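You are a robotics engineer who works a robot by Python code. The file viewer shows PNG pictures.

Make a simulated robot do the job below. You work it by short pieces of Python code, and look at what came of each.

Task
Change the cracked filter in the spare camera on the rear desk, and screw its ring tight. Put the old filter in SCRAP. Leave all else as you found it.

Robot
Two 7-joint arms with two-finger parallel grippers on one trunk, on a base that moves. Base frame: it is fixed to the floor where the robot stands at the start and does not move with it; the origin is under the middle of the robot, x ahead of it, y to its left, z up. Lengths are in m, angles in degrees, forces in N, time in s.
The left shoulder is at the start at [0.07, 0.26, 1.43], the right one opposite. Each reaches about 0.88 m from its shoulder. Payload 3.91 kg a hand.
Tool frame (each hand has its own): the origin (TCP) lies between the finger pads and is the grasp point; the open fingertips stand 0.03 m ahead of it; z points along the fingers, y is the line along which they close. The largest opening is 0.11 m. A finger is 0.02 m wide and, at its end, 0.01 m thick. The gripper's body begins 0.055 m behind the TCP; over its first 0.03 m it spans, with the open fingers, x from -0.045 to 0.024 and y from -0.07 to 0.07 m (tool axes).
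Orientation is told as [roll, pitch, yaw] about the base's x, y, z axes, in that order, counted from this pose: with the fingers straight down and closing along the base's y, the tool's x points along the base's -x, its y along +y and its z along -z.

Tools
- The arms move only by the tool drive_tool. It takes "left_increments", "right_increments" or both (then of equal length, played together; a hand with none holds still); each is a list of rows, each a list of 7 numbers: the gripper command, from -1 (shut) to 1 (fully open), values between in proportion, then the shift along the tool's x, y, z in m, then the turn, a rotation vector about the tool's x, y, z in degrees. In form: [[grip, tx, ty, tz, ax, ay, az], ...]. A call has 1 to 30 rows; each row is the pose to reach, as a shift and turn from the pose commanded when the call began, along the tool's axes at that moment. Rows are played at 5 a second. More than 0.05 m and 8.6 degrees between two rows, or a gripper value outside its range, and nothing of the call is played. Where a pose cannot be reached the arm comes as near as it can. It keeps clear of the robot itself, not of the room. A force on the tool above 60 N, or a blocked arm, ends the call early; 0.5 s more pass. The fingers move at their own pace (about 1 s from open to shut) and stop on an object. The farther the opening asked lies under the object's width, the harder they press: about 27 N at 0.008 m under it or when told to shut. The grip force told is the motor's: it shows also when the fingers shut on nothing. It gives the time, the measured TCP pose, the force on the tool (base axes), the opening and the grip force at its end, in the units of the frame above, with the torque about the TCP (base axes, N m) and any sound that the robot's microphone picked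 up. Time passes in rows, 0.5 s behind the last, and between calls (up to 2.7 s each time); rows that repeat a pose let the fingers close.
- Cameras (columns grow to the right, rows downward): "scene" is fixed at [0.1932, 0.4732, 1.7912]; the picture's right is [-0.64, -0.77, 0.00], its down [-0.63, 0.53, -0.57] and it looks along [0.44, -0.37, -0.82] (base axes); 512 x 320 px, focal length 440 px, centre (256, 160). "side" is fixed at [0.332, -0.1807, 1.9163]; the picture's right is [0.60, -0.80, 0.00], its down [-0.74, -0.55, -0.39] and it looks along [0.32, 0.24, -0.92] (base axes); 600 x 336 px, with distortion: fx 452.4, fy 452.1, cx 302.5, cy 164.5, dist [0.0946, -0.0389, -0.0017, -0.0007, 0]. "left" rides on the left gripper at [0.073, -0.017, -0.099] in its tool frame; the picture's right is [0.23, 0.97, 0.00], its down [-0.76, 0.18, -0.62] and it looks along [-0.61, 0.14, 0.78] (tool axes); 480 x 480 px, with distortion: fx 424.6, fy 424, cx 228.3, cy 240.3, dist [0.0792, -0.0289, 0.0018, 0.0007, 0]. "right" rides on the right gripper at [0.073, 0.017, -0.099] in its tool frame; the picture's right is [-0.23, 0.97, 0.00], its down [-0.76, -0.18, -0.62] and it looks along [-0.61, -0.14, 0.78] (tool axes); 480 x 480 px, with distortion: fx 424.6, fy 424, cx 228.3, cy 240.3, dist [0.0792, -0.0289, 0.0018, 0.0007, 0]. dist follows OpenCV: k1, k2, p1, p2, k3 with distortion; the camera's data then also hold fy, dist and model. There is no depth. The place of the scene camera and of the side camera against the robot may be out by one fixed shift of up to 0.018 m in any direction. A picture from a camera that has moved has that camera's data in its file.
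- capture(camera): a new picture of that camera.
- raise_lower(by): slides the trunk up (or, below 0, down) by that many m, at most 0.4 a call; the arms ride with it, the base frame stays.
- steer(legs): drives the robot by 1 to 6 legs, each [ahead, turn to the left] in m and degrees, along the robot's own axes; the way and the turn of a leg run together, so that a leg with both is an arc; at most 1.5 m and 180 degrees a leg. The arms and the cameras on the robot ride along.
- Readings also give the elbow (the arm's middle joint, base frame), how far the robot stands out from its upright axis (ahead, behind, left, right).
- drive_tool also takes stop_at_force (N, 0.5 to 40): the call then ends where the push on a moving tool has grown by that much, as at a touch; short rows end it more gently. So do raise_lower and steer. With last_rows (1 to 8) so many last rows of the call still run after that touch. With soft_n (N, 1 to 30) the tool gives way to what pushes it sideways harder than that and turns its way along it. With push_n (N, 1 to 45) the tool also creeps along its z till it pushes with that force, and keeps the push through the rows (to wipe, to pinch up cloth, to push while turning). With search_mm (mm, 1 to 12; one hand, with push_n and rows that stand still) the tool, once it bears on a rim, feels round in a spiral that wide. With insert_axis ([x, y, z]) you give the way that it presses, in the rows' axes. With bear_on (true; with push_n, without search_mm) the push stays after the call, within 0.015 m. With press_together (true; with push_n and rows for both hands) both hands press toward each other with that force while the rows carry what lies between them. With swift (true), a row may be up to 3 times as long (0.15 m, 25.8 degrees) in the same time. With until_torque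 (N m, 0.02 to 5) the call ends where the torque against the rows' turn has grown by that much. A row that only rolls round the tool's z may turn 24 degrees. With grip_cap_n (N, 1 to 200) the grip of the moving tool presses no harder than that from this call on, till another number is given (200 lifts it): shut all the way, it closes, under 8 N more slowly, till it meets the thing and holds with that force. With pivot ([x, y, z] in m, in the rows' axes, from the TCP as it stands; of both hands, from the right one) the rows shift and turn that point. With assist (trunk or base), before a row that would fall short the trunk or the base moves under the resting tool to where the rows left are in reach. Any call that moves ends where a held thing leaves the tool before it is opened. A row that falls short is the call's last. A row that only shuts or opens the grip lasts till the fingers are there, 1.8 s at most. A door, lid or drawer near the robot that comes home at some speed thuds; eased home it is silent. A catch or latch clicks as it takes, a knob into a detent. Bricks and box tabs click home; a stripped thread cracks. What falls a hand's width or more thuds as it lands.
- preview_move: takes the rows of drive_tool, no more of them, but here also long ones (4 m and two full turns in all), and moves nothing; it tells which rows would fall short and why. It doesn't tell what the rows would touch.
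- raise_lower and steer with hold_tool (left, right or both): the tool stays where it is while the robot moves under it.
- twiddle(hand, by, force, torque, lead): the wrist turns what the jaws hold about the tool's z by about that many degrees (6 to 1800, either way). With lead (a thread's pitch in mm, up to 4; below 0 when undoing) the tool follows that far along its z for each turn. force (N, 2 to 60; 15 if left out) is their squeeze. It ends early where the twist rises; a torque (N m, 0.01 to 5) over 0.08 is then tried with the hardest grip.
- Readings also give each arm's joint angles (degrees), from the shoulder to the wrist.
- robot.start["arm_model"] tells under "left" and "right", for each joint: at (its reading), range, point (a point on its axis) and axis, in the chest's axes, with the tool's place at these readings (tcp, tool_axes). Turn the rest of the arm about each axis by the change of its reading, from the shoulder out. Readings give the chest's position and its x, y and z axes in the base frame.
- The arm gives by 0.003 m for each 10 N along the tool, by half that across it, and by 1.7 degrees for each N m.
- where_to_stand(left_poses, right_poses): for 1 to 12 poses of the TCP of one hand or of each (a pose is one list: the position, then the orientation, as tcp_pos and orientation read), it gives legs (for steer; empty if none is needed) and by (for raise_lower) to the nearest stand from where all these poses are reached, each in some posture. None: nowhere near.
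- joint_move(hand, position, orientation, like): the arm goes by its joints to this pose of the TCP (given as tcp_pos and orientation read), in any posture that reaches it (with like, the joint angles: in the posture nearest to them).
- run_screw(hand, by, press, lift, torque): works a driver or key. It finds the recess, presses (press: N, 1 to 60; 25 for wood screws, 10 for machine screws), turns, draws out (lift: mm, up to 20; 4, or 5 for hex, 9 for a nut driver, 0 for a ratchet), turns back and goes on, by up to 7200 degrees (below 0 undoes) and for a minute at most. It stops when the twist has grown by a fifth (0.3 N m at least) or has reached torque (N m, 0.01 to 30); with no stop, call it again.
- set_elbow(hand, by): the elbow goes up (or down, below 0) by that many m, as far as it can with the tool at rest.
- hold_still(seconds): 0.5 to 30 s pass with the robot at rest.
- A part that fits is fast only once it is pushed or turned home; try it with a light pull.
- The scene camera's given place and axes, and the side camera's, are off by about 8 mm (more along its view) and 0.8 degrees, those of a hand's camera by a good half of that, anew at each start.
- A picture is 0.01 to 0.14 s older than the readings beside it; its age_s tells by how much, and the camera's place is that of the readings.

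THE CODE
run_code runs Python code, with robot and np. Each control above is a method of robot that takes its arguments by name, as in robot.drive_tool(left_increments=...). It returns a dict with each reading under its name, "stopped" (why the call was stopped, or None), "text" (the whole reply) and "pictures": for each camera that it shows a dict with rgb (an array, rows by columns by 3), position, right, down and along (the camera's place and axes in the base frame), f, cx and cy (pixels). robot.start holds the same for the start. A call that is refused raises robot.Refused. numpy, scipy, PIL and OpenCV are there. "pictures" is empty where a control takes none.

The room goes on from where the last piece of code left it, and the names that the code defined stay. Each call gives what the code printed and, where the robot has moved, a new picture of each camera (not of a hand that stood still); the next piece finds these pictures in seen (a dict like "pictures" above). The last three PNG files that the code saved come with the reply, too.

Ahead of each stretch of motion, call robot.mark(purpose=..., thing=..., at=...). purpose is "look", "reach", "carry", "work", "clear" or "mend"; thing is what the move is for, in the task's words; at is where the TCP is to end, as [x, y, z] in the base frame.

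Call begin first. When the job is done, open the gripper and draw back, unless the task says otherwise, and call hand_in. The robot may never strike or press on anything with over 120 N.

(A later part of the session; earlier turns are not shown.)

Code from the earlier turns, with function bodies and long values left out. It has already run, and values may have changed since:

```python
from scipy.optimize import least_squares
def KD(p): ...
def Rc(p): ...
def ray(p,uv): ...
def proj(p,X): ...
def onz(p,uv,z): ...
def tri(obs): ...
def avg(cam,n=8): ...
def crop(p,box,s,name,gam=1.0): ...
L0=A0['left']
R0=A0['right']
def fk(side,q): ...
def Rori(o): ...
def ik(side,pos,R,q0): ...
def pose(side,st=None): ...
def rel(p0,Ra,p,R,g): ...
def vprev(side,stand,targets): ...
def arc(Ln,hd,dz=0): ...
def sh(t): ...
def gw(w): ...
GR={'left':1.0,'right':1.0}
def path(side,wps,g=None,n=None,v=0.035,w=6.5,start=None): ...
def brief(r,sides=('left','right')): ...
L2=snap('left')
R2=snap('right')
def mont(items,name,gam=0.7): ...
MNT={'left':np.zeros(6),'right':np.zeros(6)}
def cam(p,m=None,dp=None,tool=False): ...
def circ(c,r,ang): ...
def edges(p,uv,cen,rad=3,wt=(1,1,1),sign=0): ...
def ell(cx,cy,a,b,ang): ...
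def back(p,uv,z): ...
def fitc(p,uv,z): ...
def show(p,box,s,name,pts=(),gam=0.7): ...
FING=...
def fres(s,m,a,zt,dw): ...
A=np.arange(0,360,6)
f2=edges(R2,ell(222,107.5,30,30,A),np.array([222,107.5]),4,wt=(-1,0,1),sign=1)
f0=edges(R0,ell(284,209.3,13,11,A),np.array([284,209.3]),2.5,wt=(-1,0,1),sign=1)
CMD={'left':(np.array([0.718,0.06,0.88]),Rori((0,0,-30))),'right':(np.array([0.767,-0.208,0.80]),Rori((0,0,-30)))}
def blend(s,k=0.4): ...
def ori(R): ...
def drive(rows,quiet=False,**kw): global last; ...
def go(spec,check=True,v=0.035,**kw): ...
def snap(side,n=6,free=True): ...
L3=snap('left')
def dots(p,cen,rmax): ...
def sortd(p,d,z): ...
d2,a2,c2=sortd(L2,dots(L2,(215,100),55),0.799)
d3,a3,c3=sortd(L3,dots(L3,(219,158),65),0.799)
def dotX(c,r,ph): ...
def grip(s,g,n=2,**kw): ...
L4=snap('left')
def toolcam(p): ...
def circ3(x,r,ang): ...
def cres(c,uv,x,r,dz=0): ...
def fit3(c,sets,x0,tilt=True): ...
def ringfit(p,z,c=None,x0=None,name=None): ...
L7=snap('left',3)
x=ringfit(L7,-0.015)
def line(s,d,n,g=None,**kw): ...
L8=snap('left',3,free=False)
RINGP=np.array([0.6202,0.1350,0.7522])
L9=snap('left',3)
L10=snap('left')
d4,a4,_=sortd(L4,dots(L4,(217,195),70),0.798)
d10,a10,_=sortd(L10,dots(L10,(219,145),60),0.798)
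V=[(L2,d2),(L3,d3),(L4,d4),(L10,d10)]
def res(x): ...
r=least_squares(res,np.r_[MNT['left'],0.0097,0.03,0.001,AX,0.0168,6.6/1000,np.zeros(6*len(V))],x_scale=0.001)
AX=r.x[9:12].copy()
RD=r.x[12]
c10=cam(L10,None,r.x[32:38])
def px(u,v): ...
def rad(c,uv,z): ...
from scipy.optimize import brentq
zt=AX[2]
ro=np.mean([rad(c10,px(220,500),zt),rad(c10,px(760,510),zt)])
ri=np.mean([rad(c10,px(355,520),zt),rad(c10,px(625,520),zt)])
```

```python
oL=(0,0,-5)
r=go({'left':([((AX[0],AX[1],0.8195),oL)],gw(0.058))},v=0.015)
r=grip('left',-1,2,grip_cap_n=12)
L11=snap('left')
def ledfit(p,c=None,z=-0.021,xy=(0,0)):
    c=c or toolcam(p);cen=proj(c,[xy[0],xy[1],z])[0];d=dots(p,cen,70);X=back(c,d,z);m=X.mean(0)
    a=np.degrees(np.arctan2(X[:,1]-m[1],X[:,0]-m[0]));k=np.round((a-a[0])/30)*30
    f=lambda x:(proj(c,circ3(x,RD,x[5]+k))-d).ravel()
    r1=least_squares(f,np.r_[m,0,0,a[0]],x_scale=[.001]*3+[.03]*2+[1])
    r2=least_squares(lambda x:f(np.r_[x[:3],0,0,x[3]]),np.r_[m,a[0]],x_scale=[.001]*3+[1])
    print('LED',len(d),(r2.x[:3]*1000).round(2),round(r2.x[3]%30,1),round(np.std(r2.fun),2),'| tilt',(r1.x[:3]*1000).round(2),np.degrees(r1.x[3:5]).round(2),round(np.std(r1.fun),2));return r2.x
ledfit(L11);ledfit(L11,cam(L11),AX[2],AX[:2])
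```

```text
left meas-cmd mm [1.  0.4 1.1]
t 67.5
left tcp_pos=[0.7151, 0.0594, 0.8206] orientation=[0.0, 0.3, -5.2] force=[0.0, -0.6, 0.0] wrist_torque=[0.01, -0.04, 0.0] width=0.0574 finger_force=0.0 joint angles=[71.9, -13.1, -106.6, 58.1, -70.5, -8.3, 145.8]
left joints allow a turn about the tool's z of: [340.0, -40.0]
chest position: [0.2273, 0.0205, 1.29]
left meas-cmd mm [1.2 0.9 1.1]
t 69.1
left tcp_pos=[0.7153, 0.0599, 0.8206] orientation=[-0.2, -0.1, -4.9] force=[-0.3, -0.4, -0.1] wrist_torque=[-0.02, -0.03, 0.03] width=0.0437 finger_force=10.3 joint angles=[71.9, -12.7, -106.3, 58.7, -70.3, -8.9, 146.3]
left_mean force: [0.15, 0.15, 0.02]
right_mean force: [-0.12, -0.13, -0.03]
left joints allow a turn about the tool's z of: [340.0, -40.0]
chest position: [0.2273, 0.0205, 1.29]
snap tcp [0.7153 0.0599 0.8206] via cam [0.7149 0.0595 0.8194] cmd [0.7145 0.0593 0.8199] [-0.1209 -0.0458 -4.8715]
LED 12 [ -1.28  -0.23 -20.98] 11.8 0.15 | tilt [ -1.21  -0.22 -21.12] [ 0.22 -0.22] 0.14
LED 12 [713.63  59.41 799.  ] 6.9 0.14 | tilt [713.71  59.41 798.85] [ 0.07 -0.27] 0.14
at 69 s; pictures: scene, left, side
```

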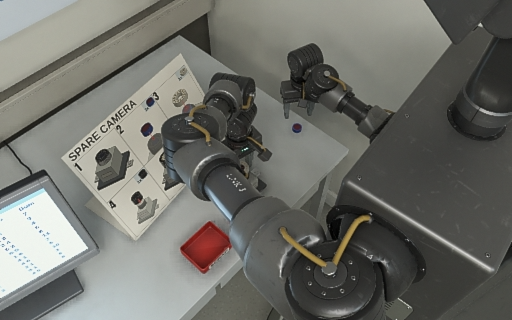

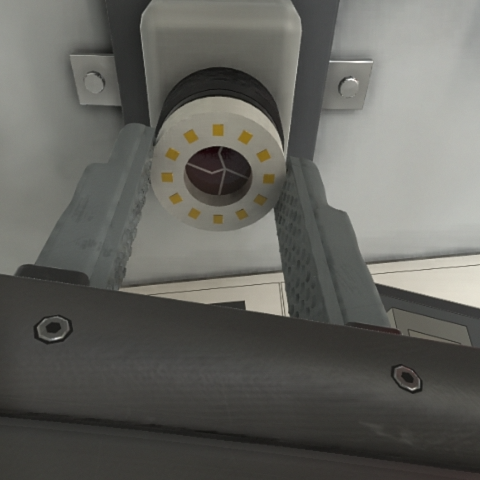

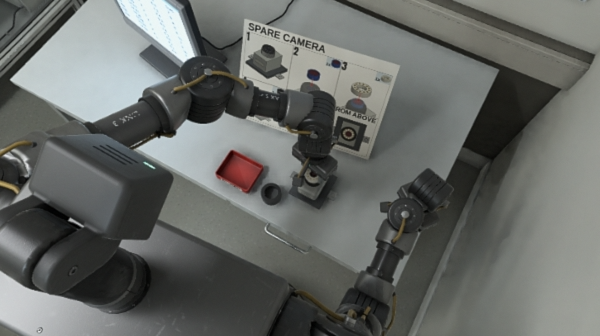

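```python
robot.mark(purpose='carry',thing="lamp ring",at=[0.73,0.215,0.738])
r=line('left',(0,0,0.024),5,stop_at_force=8)
L12=snap('left');ledfit(L12)
show(L12,(110,30,330,250),4,'a.png')
```

```text
left meas-cmd mm [-0.2  0.3  0.5]
t 70.6
left tcp_pos=[0.7143, 0.0596, 0.8444] orientation=[-0.2, -0.1, -4.9] force=[-0.5, -0.4, 0.3] wrist_torque=[0.01, 0.02, 0.01] width=0.0437 finger_force=10.4 joint angles=[74.8, -11.9, -105.7, 62.9, -72.0, -7.6, 149.6]
left joints allow a turn about the tool's z of: [350.0, -30.0]
chest position: [0.2272, 0.0206, 1.2902]
snap tcp [0.7143 0.0596 0.8444] via cam [0.7152 0.0595 0.8433] cmd [0.7144 0.0594 0.8441] [-0.1833 -0.0671 -4.8517]
LED 12 [ -1.28  -0.23 -21.  ] 11.7 0.14 | tilt [ -1.18  -0.22 -21.17] [ 0.13 -0.3 ] 0.13
at 71 s; pictures: scene, left, side, a.png
```

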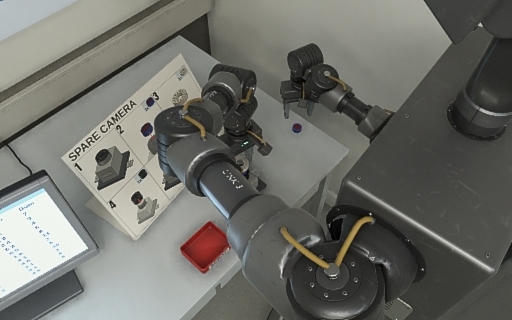

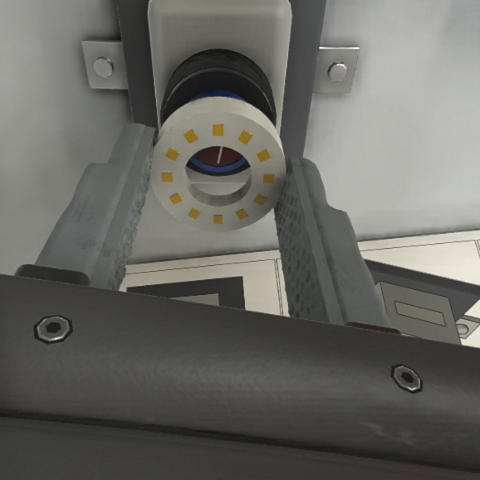

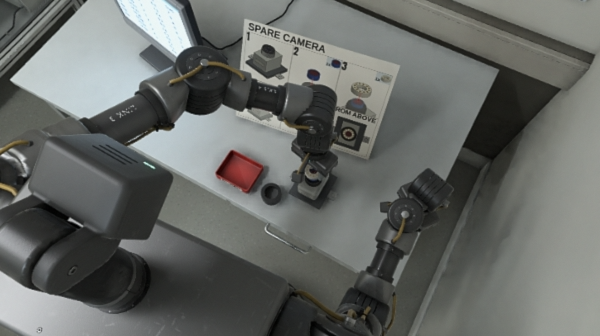

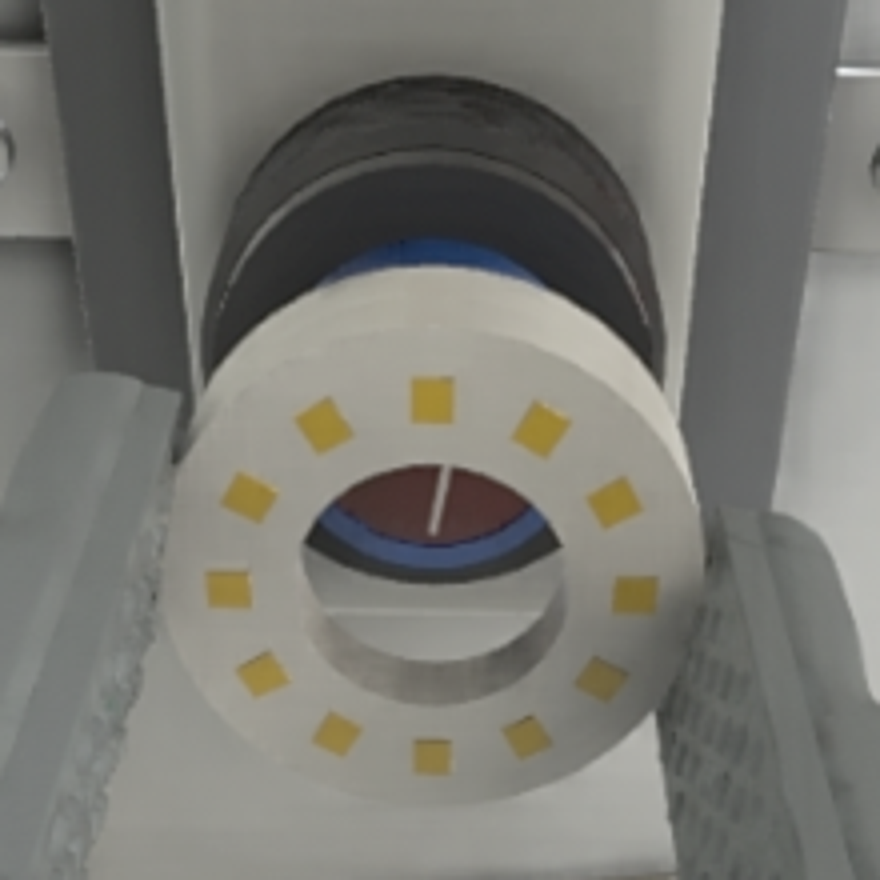

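```python
r=go({'left':([((0.722,0.14,0.844),oL),((0.729,0.21,0.80),oL),((0.73,0.215,0.748),oL)],None)})
r=line('left',(0,0,-0.016),10,stop_at_force=2.5)
L13=snap('left',4,free=False);ledfit(L13)
```

```text
left meas-cmd mm [-1.  -1.5  0.1]
t 72.8
left tcp_pos=[0.729, 0.2135, 0.7481] orientation=[-0.2, -0.1, -4.9] force=[0.1, -0.7, -0.5] wrist_torque=[-0.03, -0.03, -0.05] width=0.0437 finger_force=10.7 joint angles=[67.5, 4.0, -110.4, 58.4, -59.8, -8.2, 130.2]
left joints allow a turn about the tool's z of: [320.0, -190.0]
chest position: [0.2272, 0.0207, 1.2904]
left meas-cmd mm [-0.9 -1.7  6.1]
t 74.9
left tcp_pos=[0.7291, 0.2133, 0.7381] orientation=[-0.2, 0.0, -4.9] force=[-0.4, 0.0, 0.6] wrist_torque=[-0.02, -0.01, 0.0] width=0.0437 finger_force=10.8 joint angles=[66.4, 3.1, -110.8, 56.1, -58.9, -7.9, 129.0]
left joints allow a turn about the tool's z of: [320.0, -180.0]
chest position: [0.2272, 0.0206, 1.2904]
stopped in row 8 (left hand): the force on the tool changed by as much as was asked; the commanded pose now lies on the row's line, as far along as the tool got
snap tcp [0.7291 0.2133 0.7381] via cam [0.7307 0.2133 0.7388] cmd [0.7291 0.2133 0.7381] [-0.1522 -0.0249 -4.837 ]
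LED 12 [ -1.32  -0.22 -20.92] 11.8 0.11 | tilt [ -1.29  -0.21 -20.97] [ 0.17 -0.08] 0.1
at 75 s; pictures: scene, left, side
```

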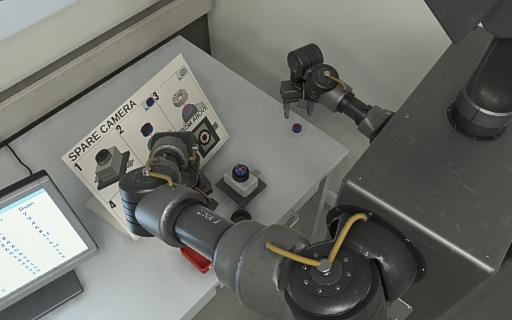

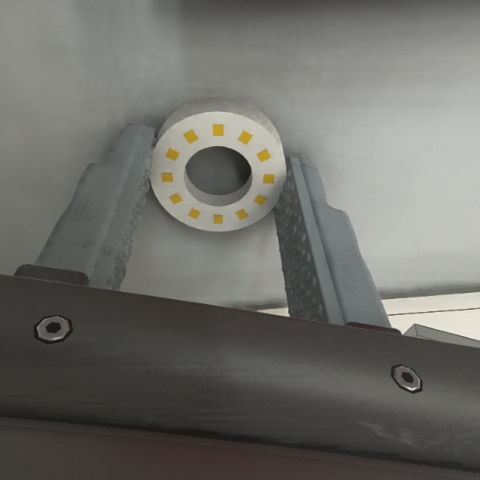

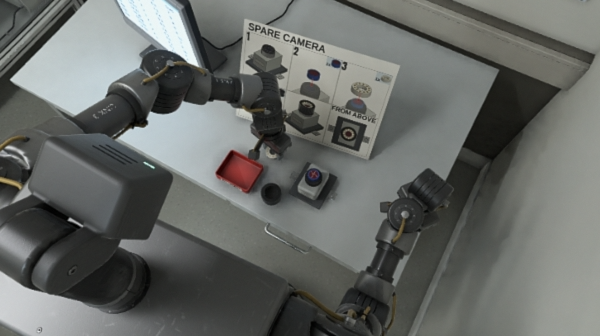

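```python
LEDP=np.array([0.73,0.215,0.7381]);CMD['left']=(LEDP.copy(),Rori(oL))
robot.mark(purpose='clear',thing="lamp ring",at=[0.73,0.215,0.79])
r=grip('left',gw(0.058),1,quiet=True)
L14=snap('left',3,free=False);ledfit(L14)
robot.mark(purpose='reach',thing="cracked filter",at=[0.714,0.059,0.816])
r=go({'left':([((0.73,0.215,0.77),oL),((0.724,0.155,0.836),oL),((0.7141,0.059,0.836),oL)],None)})
L15=snap('left')
def filtfit(p,c,x0,name=None,box=None):
    x=np.r_[x0,0,0];An=np.arange(0,360,4)
    for rd in (4,1.5):
        cen=proj(c,x[:3])[0];e=edges(p,proj(c,circ3(x,RG,An)),cen,rd,wt=(-1,0,1),sign=1);o=fit3(c,[(e,RG,0)],x[:3],False);x=o[2]
    print('filter',o[:2],fit3(c,[(e,RG,0)],x[:3])[:2])
    if name:
        u,v=int(cen[0]),int(cen[1]);show(p,box or (u-90,v-100,u+90,v+80),5.5,name,[e,proj(c,circ3(x,0.015,An))],gam=0.55)
    return x,e
RG=0.0126
x,e15=filtfit(L15,cam(L15),[AX[0],AX[1],0.791],'a.png')
```

```text
snap tcp [0.7294 0.2144 0.7386] via cam [0.7288 0.2152 0.7374] cmd [0.73   0.215  0.7381] [-0.1326 -0.0192 -4.8101]
LED 12 [ -1.27  -0.3  -20.85] 11.8 0.09 | tilt [ -1.25  -0.3  -20.88] [ 0.16 -0.03] 0.08
left meas-cmd mm [-1.1 -0.8  1.6]
t 78.0
left tcp_pos=[0.713, 0.0582, 0.8376] orientation=[-0.1, 0.0, -4.9] force=[0.0, 1.0, 0.3] wrist_torque=[0.02, 0.01, -0.02] width=0.058 finger_force=0.1 joint angles=[72.5, -11.9, -103.0, 61.0, -73.5, -10.5, 147.2]
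left joints allow a turn about the tool's z of: [350.0, -30.0]
chest position: [0.2272, 0.0207, 1.2904]
snap tcp [0.713  0.0582 0.8376] via cam [0.714  0.0591 0.8371] cmd [0.7137 0.0587 0.8366] [-0.0894  0.0198 -4.857 ]
filter (array([713.72,  59.19, 791.45,   0.  ,   0.  ]), 0.038) (array([713.47,  59.16, 791.98,   0.05,   0.83]), 0.022)
at 78 s; pictures: scene, left, side, a.png
```

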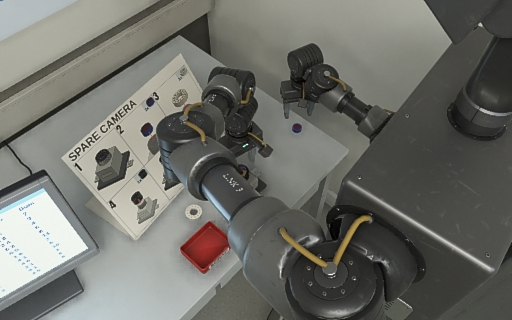

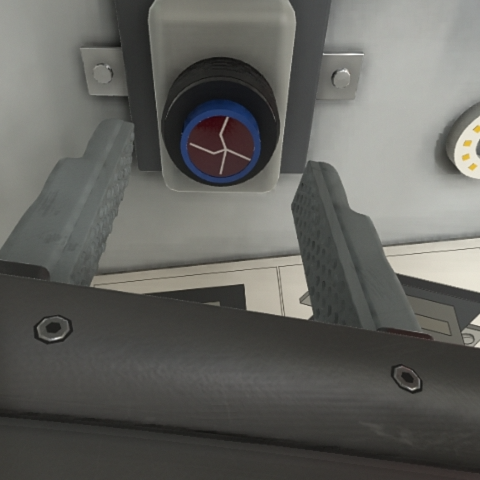

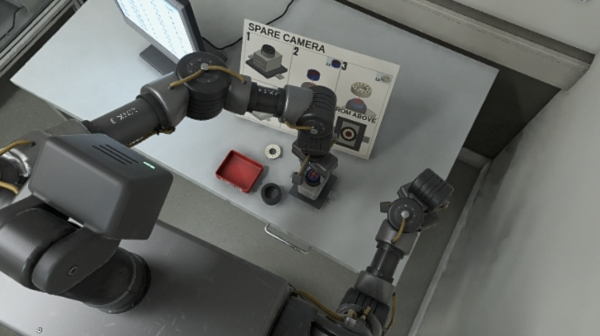

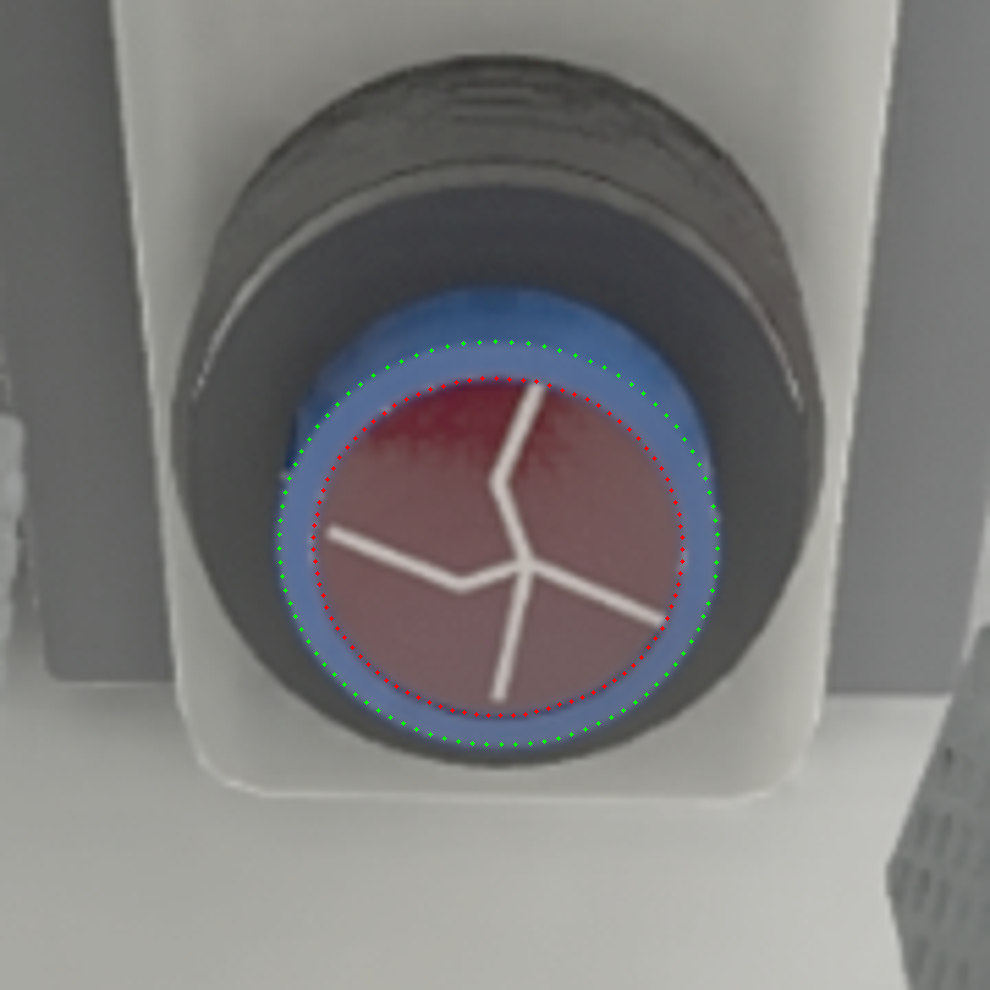

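```python
c15=cam(L15);cen=proj(c15,x[:3])[0];u0,v0=int(cen[0])-90,int(cen[1])-100
pp=lambda u,v:(u0+u/5.5-.5,v0+v/5.5-.5)
rr=lambda uv,z:np.linalg.norm(back(c15,[uv],z)[0,:2]-x[:2])
zb=brentq(lambda z:rr(pp(497,286),z)-0.015,0.76,0.80);print('filter meets barrel',zb)
zf=brentq(lambda z:rr(pp(497,185),z)-rr(pp(499,768),z),0.76,0.80);print('face',zf,rr(pp(497,185),zf))
ZB=max(zb,zf);zt=ZB+0.0015+0.03;print(zt)
assert 0.812<zt<0.8175
r=go({'left':([((0.7138,0.059,zt),oL)],gw(0.044))},v=0.012,stop_at_force=4)
r=grip('left',-1,2,grip_cap_n=12)
L16=snap('left');filtfit(L16,toolcam(L16),[0,0,0.7913-zt]);filtfit(L16,cam(L16),[AX[0],AX[1],0.791],'a.png');
```

```text
filter meets barrel 0.7819163122500438
face 0.7831921161795914 0.022051142765196305
0.8146921161795914
left meas-cmd mm [ 0.9  0.  -0.6]
t 79.6
left tcp_pos=[0.7147, 0.059, 0.8141] orientation=[-0.2, 0.1, -5.2] force=[-0.5, -0.3, 0.6] wrist_torque=[0.01, 0.03, 0.0] width=0.0434 finger_force=0.1 joint angles=[70.4, -12.7, -104.7, 57.0, -71.0, -10.5, 143.8]
left joints allow a turn about the tool's z of: [340.0, -40.0]
chest position: [0.2272, 0.0205, 1.2904]
left meas-cmd mm [ 0.8  0.  -0.9]
t 81.0
left tcp_pos=[0.7146, 0.059, 0.8138] orientation=[-0.2, 0.1, -5.3] force=[0.7, -0.9, 0.5] wrist_torque=[-0.04, 0.0, 0.02] width=0.0288 finger_force=10.6 joint angles=[70.3, -12.7, -104.7, 56.9, -71.0, -10.5, 143.8]
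left_mean force: [0.03, -0.12, -0.1]
right_mean force: [0.18, -0.19, -0.06]
left joints allow a turn about the tool's z of: [340.0, -40.0]
chest position: [0.2272, 0.0206, 1.2904]
snap tcp [0.7146 0.059  0.8138] via cam [0.7143 0.0599 0.8138] cmd [0.7141 0.059  0.8144] [-0.1407  0.114  -5.2199]
filter (array([ -0.37,  -0.15, -22.64,  -0.  ,   0.  ]), 0.036) (array([ -0.69,  -0.22, -22.08,  -0.11,   0.88]), 0.034)
filter (array([713.94,  59.12, 791.29,  -0.  ,   0.  ]), 0.039) (array([713.58,  59.08, 791.92,  -0.09,   0.94]), 0.037)
at 81 s; pictures: scene, left, side, a.png
```

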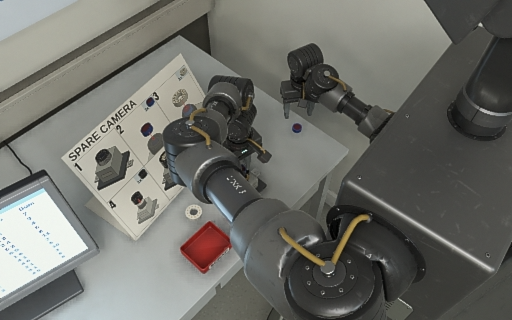

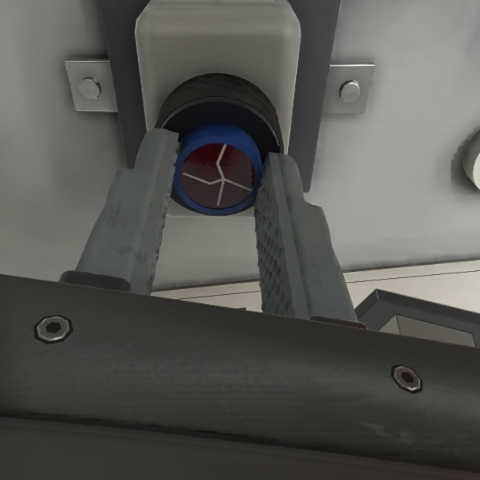

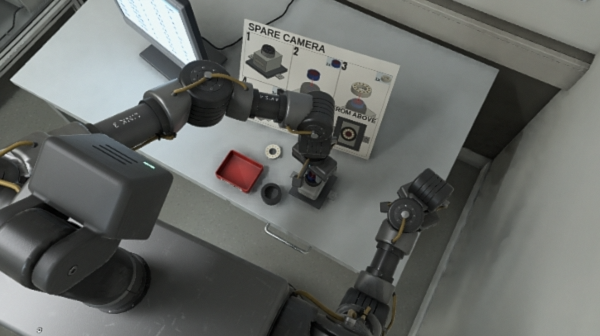

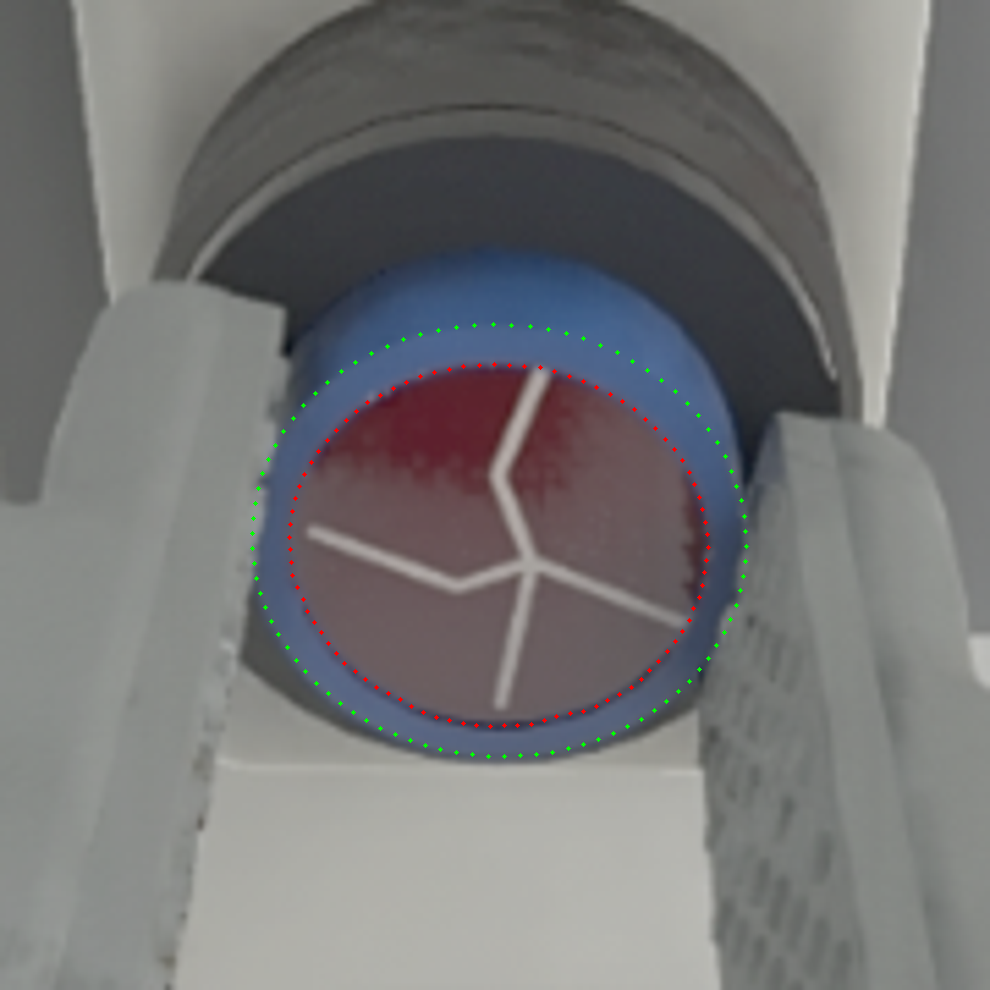

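```python
robot.mark(purpose='carry',thing="old filter to SCRAP",at=[0.618,0.25,0.745])
r=line('left',(0,0,0.026),6,stop_at_force=8)
L17=snap('left');x,_=filtfit(L17,toolcam(L17),[0,0,-0.0226],'a.png',(130,30,310,230))
cl=cam(L0)
for z in (0.73,0.735): print([back(cl,[uv],z)[0] for uv in [(85,171),(214,179),(207,256),(94,249)]])
```

```text
left meas-cmd mm [-1.  -1.6 -0.4]
t 82.6
left tcp_pos=[0.7131, 0.0574, 0.84] orientation=[-0.2, 0.1, -5.3] force=[-0.3, 0.8, 0.0] wrist_torque=[-0.01, 0.02, 0.0] width=0.0288 finger_force=10.7 joint angles=[73.1, -12.1, -103.9, 61.2, -73.0, -9.5, 147.3]
left joints allow a turn about the tool's z of: [350.0, -30.0]
chest position: [0.2291, 0.0208, 1.29]
snap tcp [0.7131 0.0574 0.84  ] via cam [0.7153 0.0577 0.8391] cmd [0.7137 0.0584 0.8402] [-0.1396  0.0989 -5.2154]
filter (array([ -0.35,  -0.15, -22.67,  -0.  ,   0.  ]), 0.039) (array([ -0.62,  -0.2 , -22.21,  -0.12,   0.67]), 0.036)
[array([0.5905, 0.1909, 0.73  ]), array([0.5731, 0.3009, 0.73  ]), array([0.6628, 0.3122, 0.73  ]), array([0.6785, 0.201 , 0.73  ])]
[array([0.5873, 0.1922, 0.735 ]), array([0.5702, 0.3004, 0.735 ]), array([0.6585, 0.3115, 0.735 ]), array([0.674 , 0.2021, 0.735 ])]
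at 83 s; pictures: scene, left, side, a.png
```

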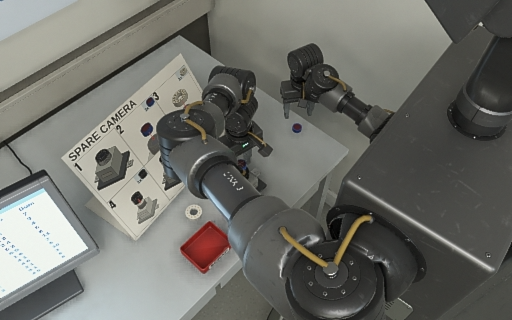

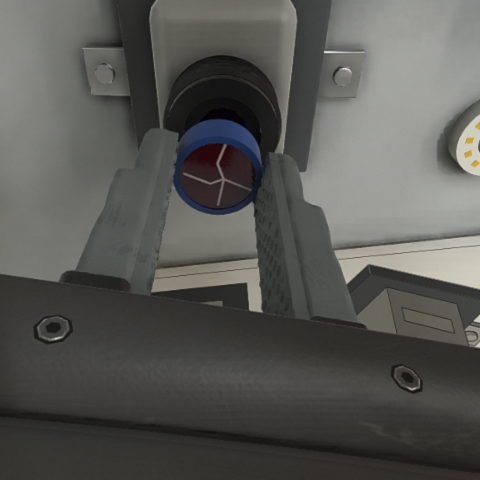

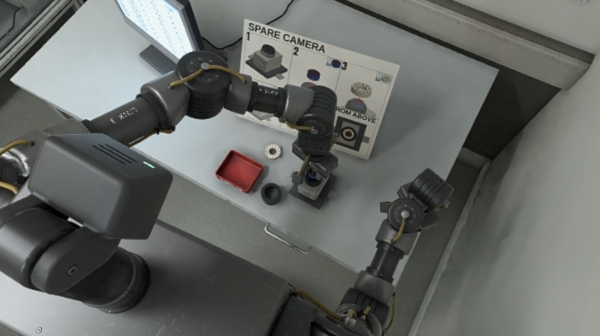

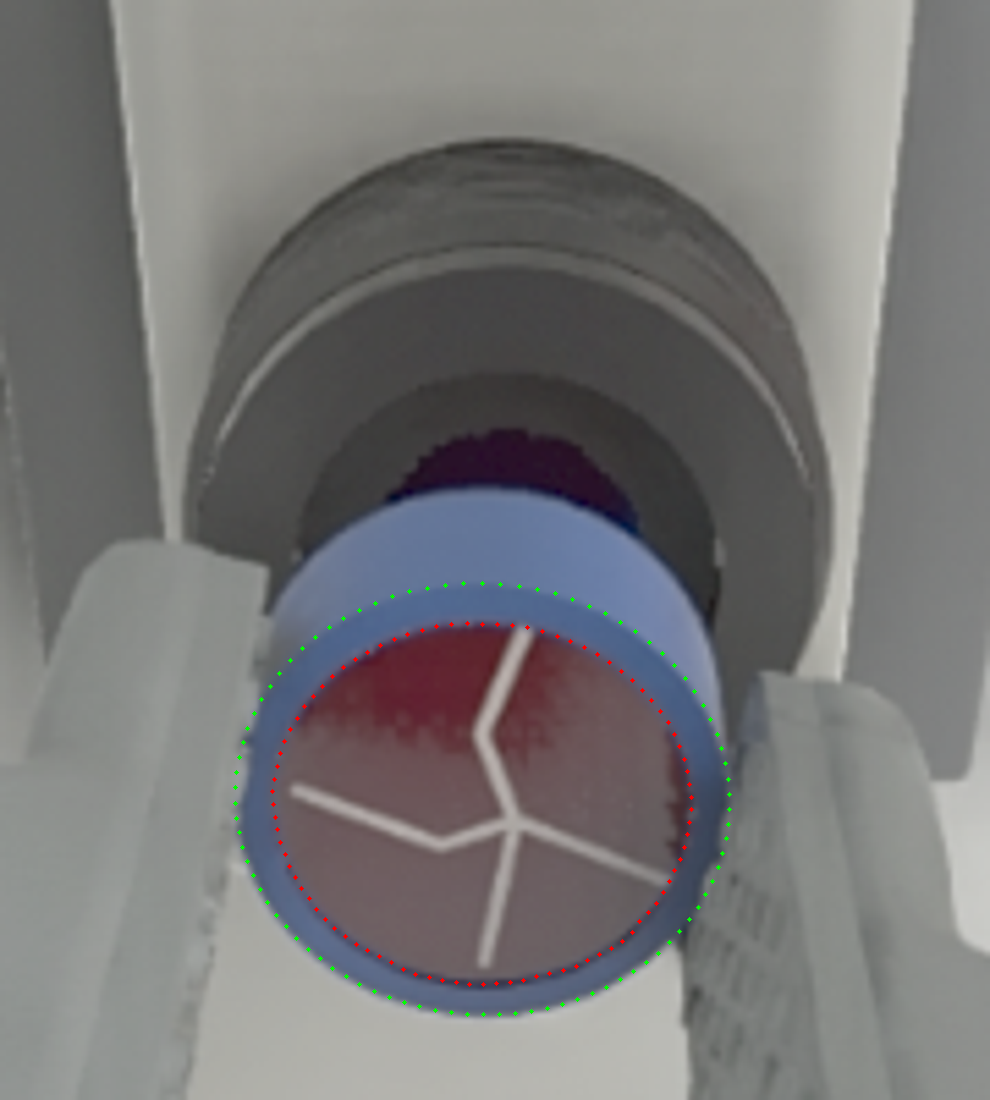

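```python
tc=toolcam(L17)
HF=x[2]-brentq(lambda z:np.linalg.norm(back(tc,[(130+485/5.5-.5,30+486/5.5-.5)],z)[0,:2]-x[:2])-0.015,-0.06,0);print('filter height',HF)
oT=(0,0,-5)
r=go({'left':([((0.66,0.175,0.835),oT),((0.624,0.248,0.795),oT),((0.622,0.251,0.753),oT)],None)})
r=line('left',(0,0,-0.018),10,stop_at_force=2.5)
```

```text
filter height 0.013504476604451345
left meas-cmd mm [-1.9 -0.1  1.4]
t 85.3
left tcp_pos=[0.6201, 0.2509, 0.7544] orientation=[0.1, 0.1, -4.7] force=[0.0, -0.3, -0.5] wrist_torque=[0.03, 0.04, -0.01] width=0.0288 finger_force=10.0 joint angles=[64.3, 19.1, -107.4, 89.5, -63.5, -23.9, 142.4]
left joints allow a turn about the tool's z of: [330.0, -40.0]
chest position: [0.229, 0.0208, 1.2895]
left meas-cmd mm [ 0.8 -0.9  9.1]
t 87.2
left tcp_pos=[0.6228, 0.2501, 0.7441] orientation=[0.1, 0.1, -4.7] force=[0.1, 0.3, -0.1] wrist_torque=[0.0, -0.01, -0.01] width=0.0288 finger_force=10.1 joint angles=[63.3, 18.7, -107.6, 87.5, -62.3, -24.0, 140.9]
left joints allow a turn about the tool's z of: [330.0, -40.0]
chest position: [0.2281, 0.0236, 1.2898]
stopped in row 7 (left hand): the force on the tool changed by as much as was asked; the commanded pose now lies on the row's line, as far along as the tool got
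at 87 s; pictures: scene, left, side
```

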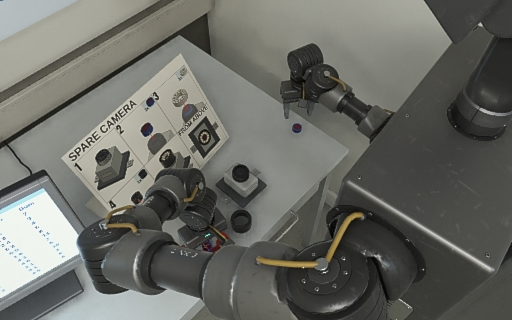

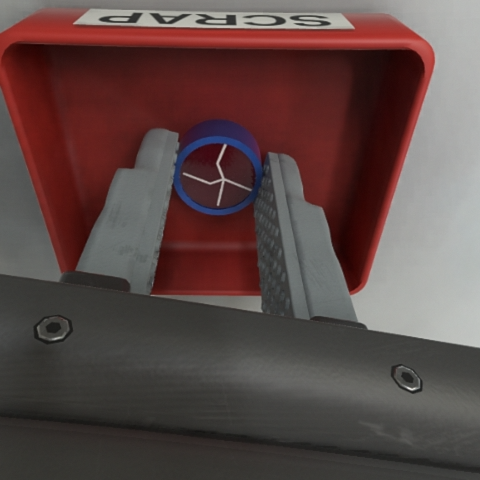

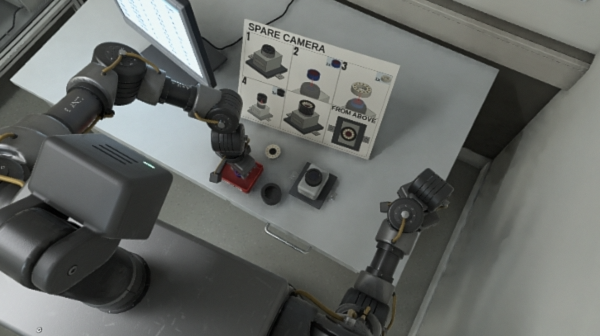

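```python
CMD['left']=(np.array([0.6222,0.2508,0.7441]),Rori(oT))
robot.mark(purpose='clear',thing="old filter in SCRAP",at=[0.65,0.28,0.815])
r=grip('left',gw(0.042),1,quiet=True)
r=go({'left':([((0.6222,0.2508,0.785),oT),((0.65,0.28,0.815),oT)],None)})
FING['right'][1]=(R2,[(133.2,172.4),(152.6,219),(320.8,132.6),(np.nan,np.nan)])
def fres(s,m,a,zt,dw):
    o=[]
    for p,uv in FING[s]:
        h=p['w']/2+dw;X=[(a,-h,zt),(-a,-h,zt),(a,h,zt),(-a,h,zt)]
        o.append(np.nan_to_num((proj(cam(p,m,tool=True),X)-(np.array(uv)-.5)).ravel()/0.5))
    return np.concatenate(o)
R3=snap('right');_,f3=filtfit(R3,cam(R3),[0.762,-0.207,0.72])
VR=[(R0,f0[::3]),(R2,f2[::3]),(R3,f3[::4])]
def bundleR():
    def res(x):
        m=x[:6];o=[fres('right',m,*x[6:9]),m[:3]/0.003,m[3:]/0.006,[(x[7]-0.03)/0.0003,(x[8]-0.0011)/0.0003,(x[11]-0.718)/0.001]]
        for k,(p,e) in enumerate(VR):
            dp=x[12+6*k:18+6*k];o+=[cres(cam(p,m,dp),e,np.r_[x[9:12],0,0],RG)/(1.0 if k==0 else 0.15),dp[:3]/0.0006,dp[3:]/0.002]
        return np.concatenate(o)
    r=least_squares(res,np.r_[MNT['right'],0.0097,0.03,0.001,0.762,-0.207,0.718,np.zeros(6*len(VR))],x_scale=0.001)
    print(r.x[:12]*1000,'\n',r.x[12:].reshape(-1,6)*1000,np.std(r.fun));MNT['right']=r.x[:6];return r.x[9:12]
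FN=bundleR()
oR=(0,0,-30)
robot.mark(purpose='reach',thing="new filter",at=[float(FN[0]),float(FN[1]),0.742])
r=go({'right':([((FN[0],FN[1],0.754),oR)],gw(0.048))},v=0.02)
R4=snap('right');x,f4=filtfit(R4,cam(R4),FN,'a.png')
```

```text
left meas-cmd mm [-0.3  2.9  0.9]
t 89.4
left tcp_pos=[0.6497, 0.2829, 0.8159] orientation=[0.0, 0.1, -4.7] force=[-0.2, -0.4, 0.8] wrist_torque=[0.01, 0.02, -0.01] width=0.0417 finger_force=0.1 joint angles=[70.7, 23.4, -103.2, 93.6, -70.1, -18.9, 142.9]
left joints allow a turn about the tool's z of: [330.0, -30.0]
chest position: [0.2282, 0.0238, 1.2899]
snap tcp [ 0.7667 -0.2071  0.7994] via cam [ 0.7665 -0.2083  0.7976] cmd [ 0.7668 -0.2074  0.7996] [  0.2988  -0.0697 -30.0061]
filter (array([ 761.91, -207.25,  719.08,    0.  ,    0.  ]), 0.037) (array([ 761.75, -207.1 ,  719.65,    0.73,    0.66]), 0.026)
[  -2.2455   -0.9158    4.1825   -0.1444    1.8084   -1.6104    9.6382
   30.0049    1.048   761.8836 -206.8702  718.5169] 
 [[-0.2683 -0.0524 -0.0663 -0.1466  0.6913 -0.0527]
 [ 0.0492 -0.0513 -0.3707 -0.0645 -0.005   0.0026]
 [ 0.2191  0.1037  0.2509 -0.1573 -0.3793 -0.0073]] 0.36513070505364437
right meas-cmd mm [-0.8 -1.1 -1.2]
t 90.6
right tcp_pos=[0.7611, -0.208, 0.7528] orientation=[0.3, 0.0, -30.0] force=[0.3, -0.1, -0.5] wrist_torque=[-0.02, 0.04, -0.01] width=0.0477 finger_force=0.1 joint angles=[11.2, 3.5, 3.4, 87.5, 18.9, -99.1, 18.7]
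right joints allow a turn about the tool's z of: [200.0, -260.0]
chest position: [0.228, 0.0235, 1.2899]
snap tcp [ 0.7611 -0.208   0.7528] via cam [ 0.762  -0.2076  0.7526] cmd [ 0.7616 -0.2073  0.7536] [  0.2532  -0.0297 -30.0012]
filter (array([ 762.16, -206.59,  716.23,    0.  ,    0.  ]), 0.037) (array([ 761.85, -206.31,  717.02,    0.91,    0.77]), 0.019)
at 91 s; pictures: scene, right, left, side, a.png
```

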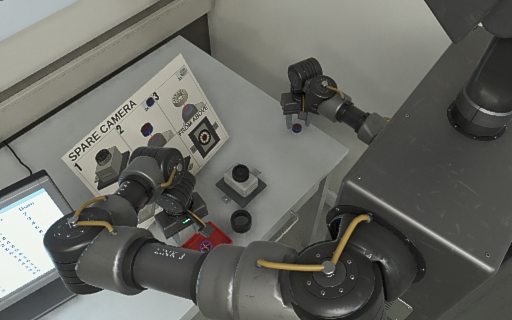

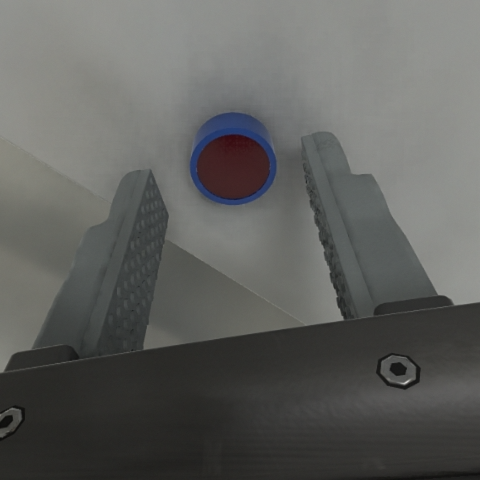

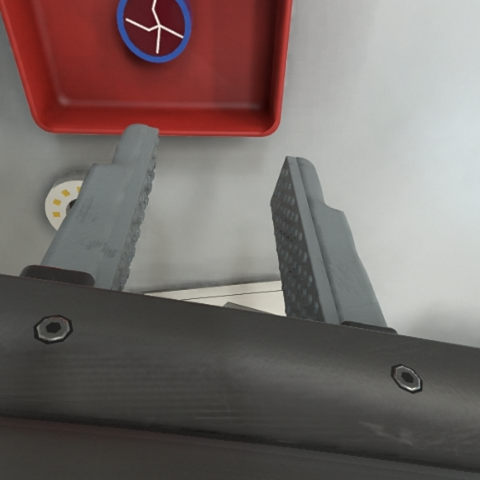

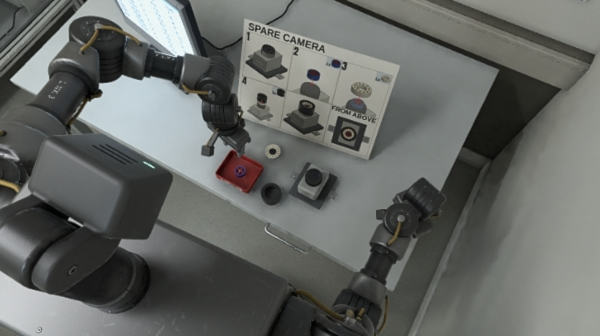

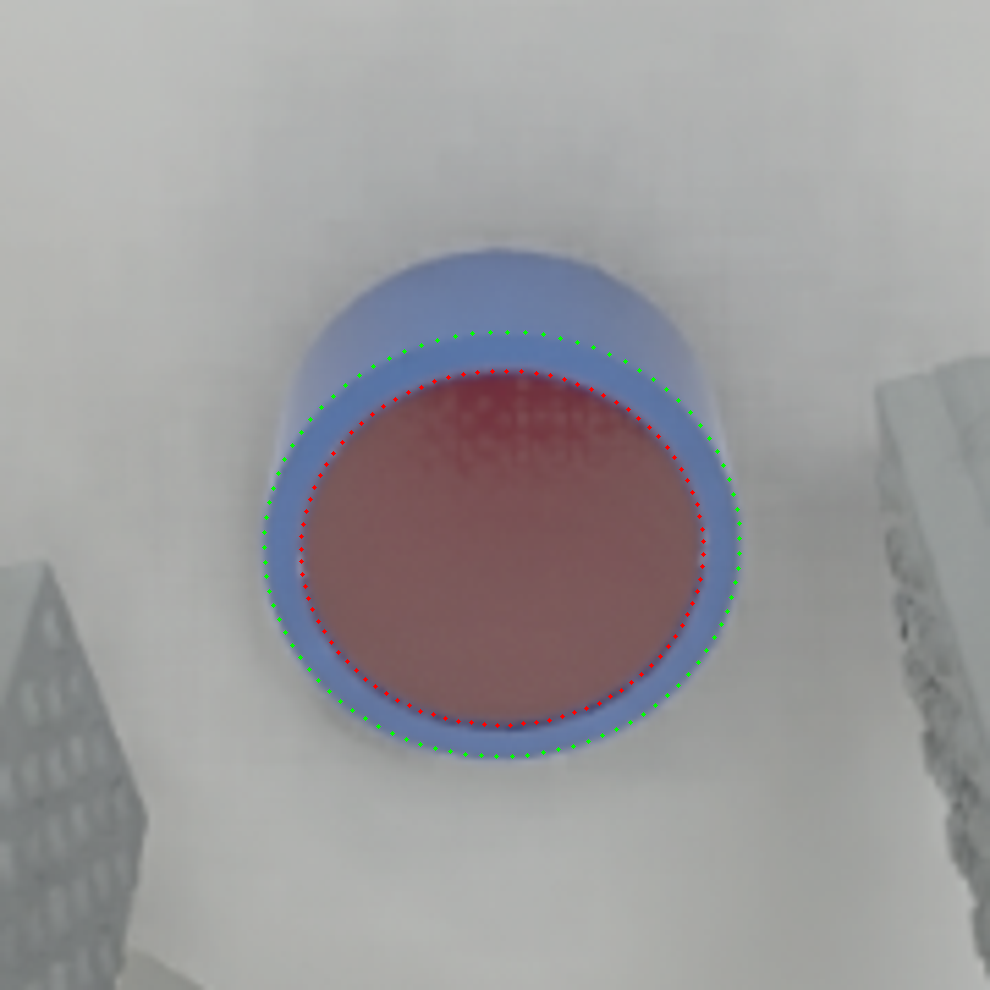

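```python
d=x[:3]-R4['tcp'];print(d)
r=line('right',(d[0],d[1],d[2]+0.0242),3,g=gw(0.042))
r=grip('right',-1,2,grip_cap_n=14)
R5=snap('right');xh,_=filtfit(R5,toolcam(R5),[0,0,-0.024],'a.png')
```

```text
[ 0.0006  0.001  -0.0368]
right meas-cmd mm [-0.6 -1.2 -0.1]
t 91.6
right tcp_pos=[0.7616, -0.2074, 0.7409] orientation=[0.3, 0.0, -30.0] force=[0.2, -0.2, 0.4] wrist_torque=[0.02, -0.03, 0.0] width=0.0419 finger_force=0.1 joint angles=[11.3, 2.8, 4.1, 85.1, 18.7, -96.7, 18.2]
right joints allow a turn about the tool's z of: [200.0, -270.0]
chest position: [0.2282, 0.0236, 1.2899]
right meas-cmd mm [-0.4 -1.1 -0.5]
t 92.9
right tcp_pos=[0.7618, -0.2073, 0.7405] orientation=[0.3, 0.1, -30.0] force=[1.1, 0.4, -0.3] wrist_torque=[-0.02, -0.01, 0.04] width=0.0286 finger_force=12.8 joint angles=[11.4, 2.8, 4.1, 84.9, 18.7, -96.6, 18.2]
left_mean force: [0.09, -0.08, -0.13]
right_mean force: [-0.04, 0.08, -0.12]
right joints allow a turn about the tool's z of: [200.0, -270.0]
chest position: [0.2281, 0.0236, 1.2899]
snap tcp [ 0.7618 -0.2073  0.7405] via cam [ 0.7627 -0.207   0.7392] cmd [ 0.7621 -0.2066  0.7408] [  0.2816   0.0317 -30.0098]
filter (array([ -0.54,   0.04, -22.91,   0.  ,   0.  ]), 0.039) (array([ -1.04,   0.16, -22.02,   0.12,   1.2 ]), 0.025)
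at 93 s; pictures: scene, right, side, a.png
```

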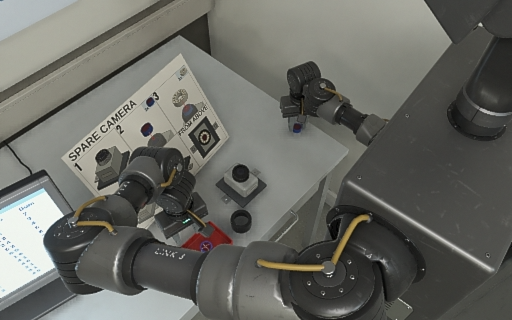

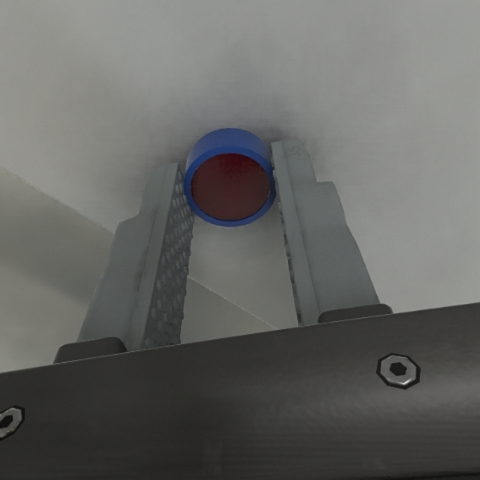

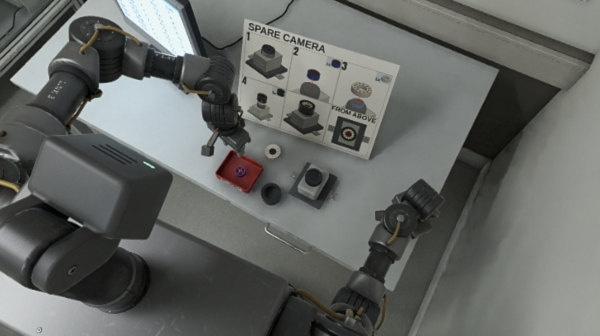

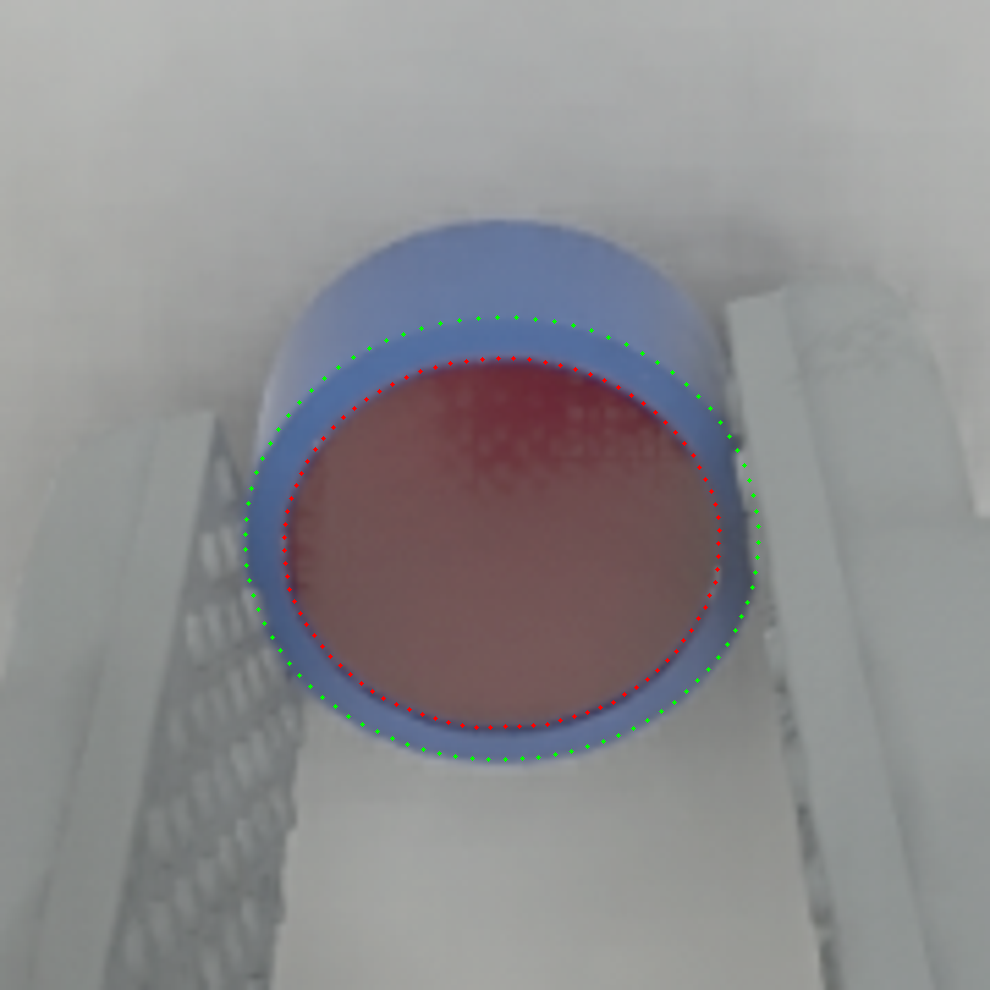

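```python
def prev(s,wps):
    rows=path(s,wps,None,start=CMD[s]);return robot.preview_move(**{s+'_increments':rows})['text']
c=CMD['right'][0]
for yw in (-30,-45):
    o=(0,0,yw);w=[((c[0],c[1]+0.002,0.77),oR),((0.74,-0.06,0.836),o),((0.7143,0.059,0.836),o)]
    t=prev('right',w+[((0.7143,0.059,0.81),o)]);print(yw,t)
    if 'fall short' not in t: break
robot.mark(purpose='carry',thing="new filter into the spare camera",at=[0.7143,0.059,0.8145])
oR2=o
r=go({'right':(w,None)})
R6=snap('right');xh,_=filtfit(R6,toolcam(R6),[0,0,-0.023])
c6=cam(R6)
show(R6,(140,40,330,240),5,'a.png',[proj(c6,circ([0.7139,0.0591,0.7828],r_,A)) for r_ in (0.0155,0.022)],gam=0.5)
```

```text
-30 every row is in reach
right meas-cmd mm [ 0.1  0.6 -1.8]
t 96.0
right tcp_pos=[0.7144, 0.0596, 0.8342] orientation=[-0.1, 0.0, -30.1] force=[-0.2, 0.3, -0.5] wrist_torque=[0.0, 0.01, 0.0] width=0.0286 finger_force=12.6 joint angles=[20.9, -5.4, -34.0, 89.2, 20.6, -111.0, 55.7]
right joints allow a turn about the tool's z of: [130.0, -40.0]
chest position: [0.2281, 0.0236, 1.2899]
snap tcp [0.7144 0.0596 0.8342] via cam [0.7149 0.0602 0.8339] cmd [0.7143 0.0592 0.8354] [ -0.0611  -0.0466 -30.0213]
filter (array([ -0.6 ,   0.07, -22.75,   0.  ,   0.  ]), 0.051) (array([ -1.17,   0.2 , -21.76,   0.17,   1.42]), 0.02)
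at 96 s; pictures: scene, right, side, a.png
```

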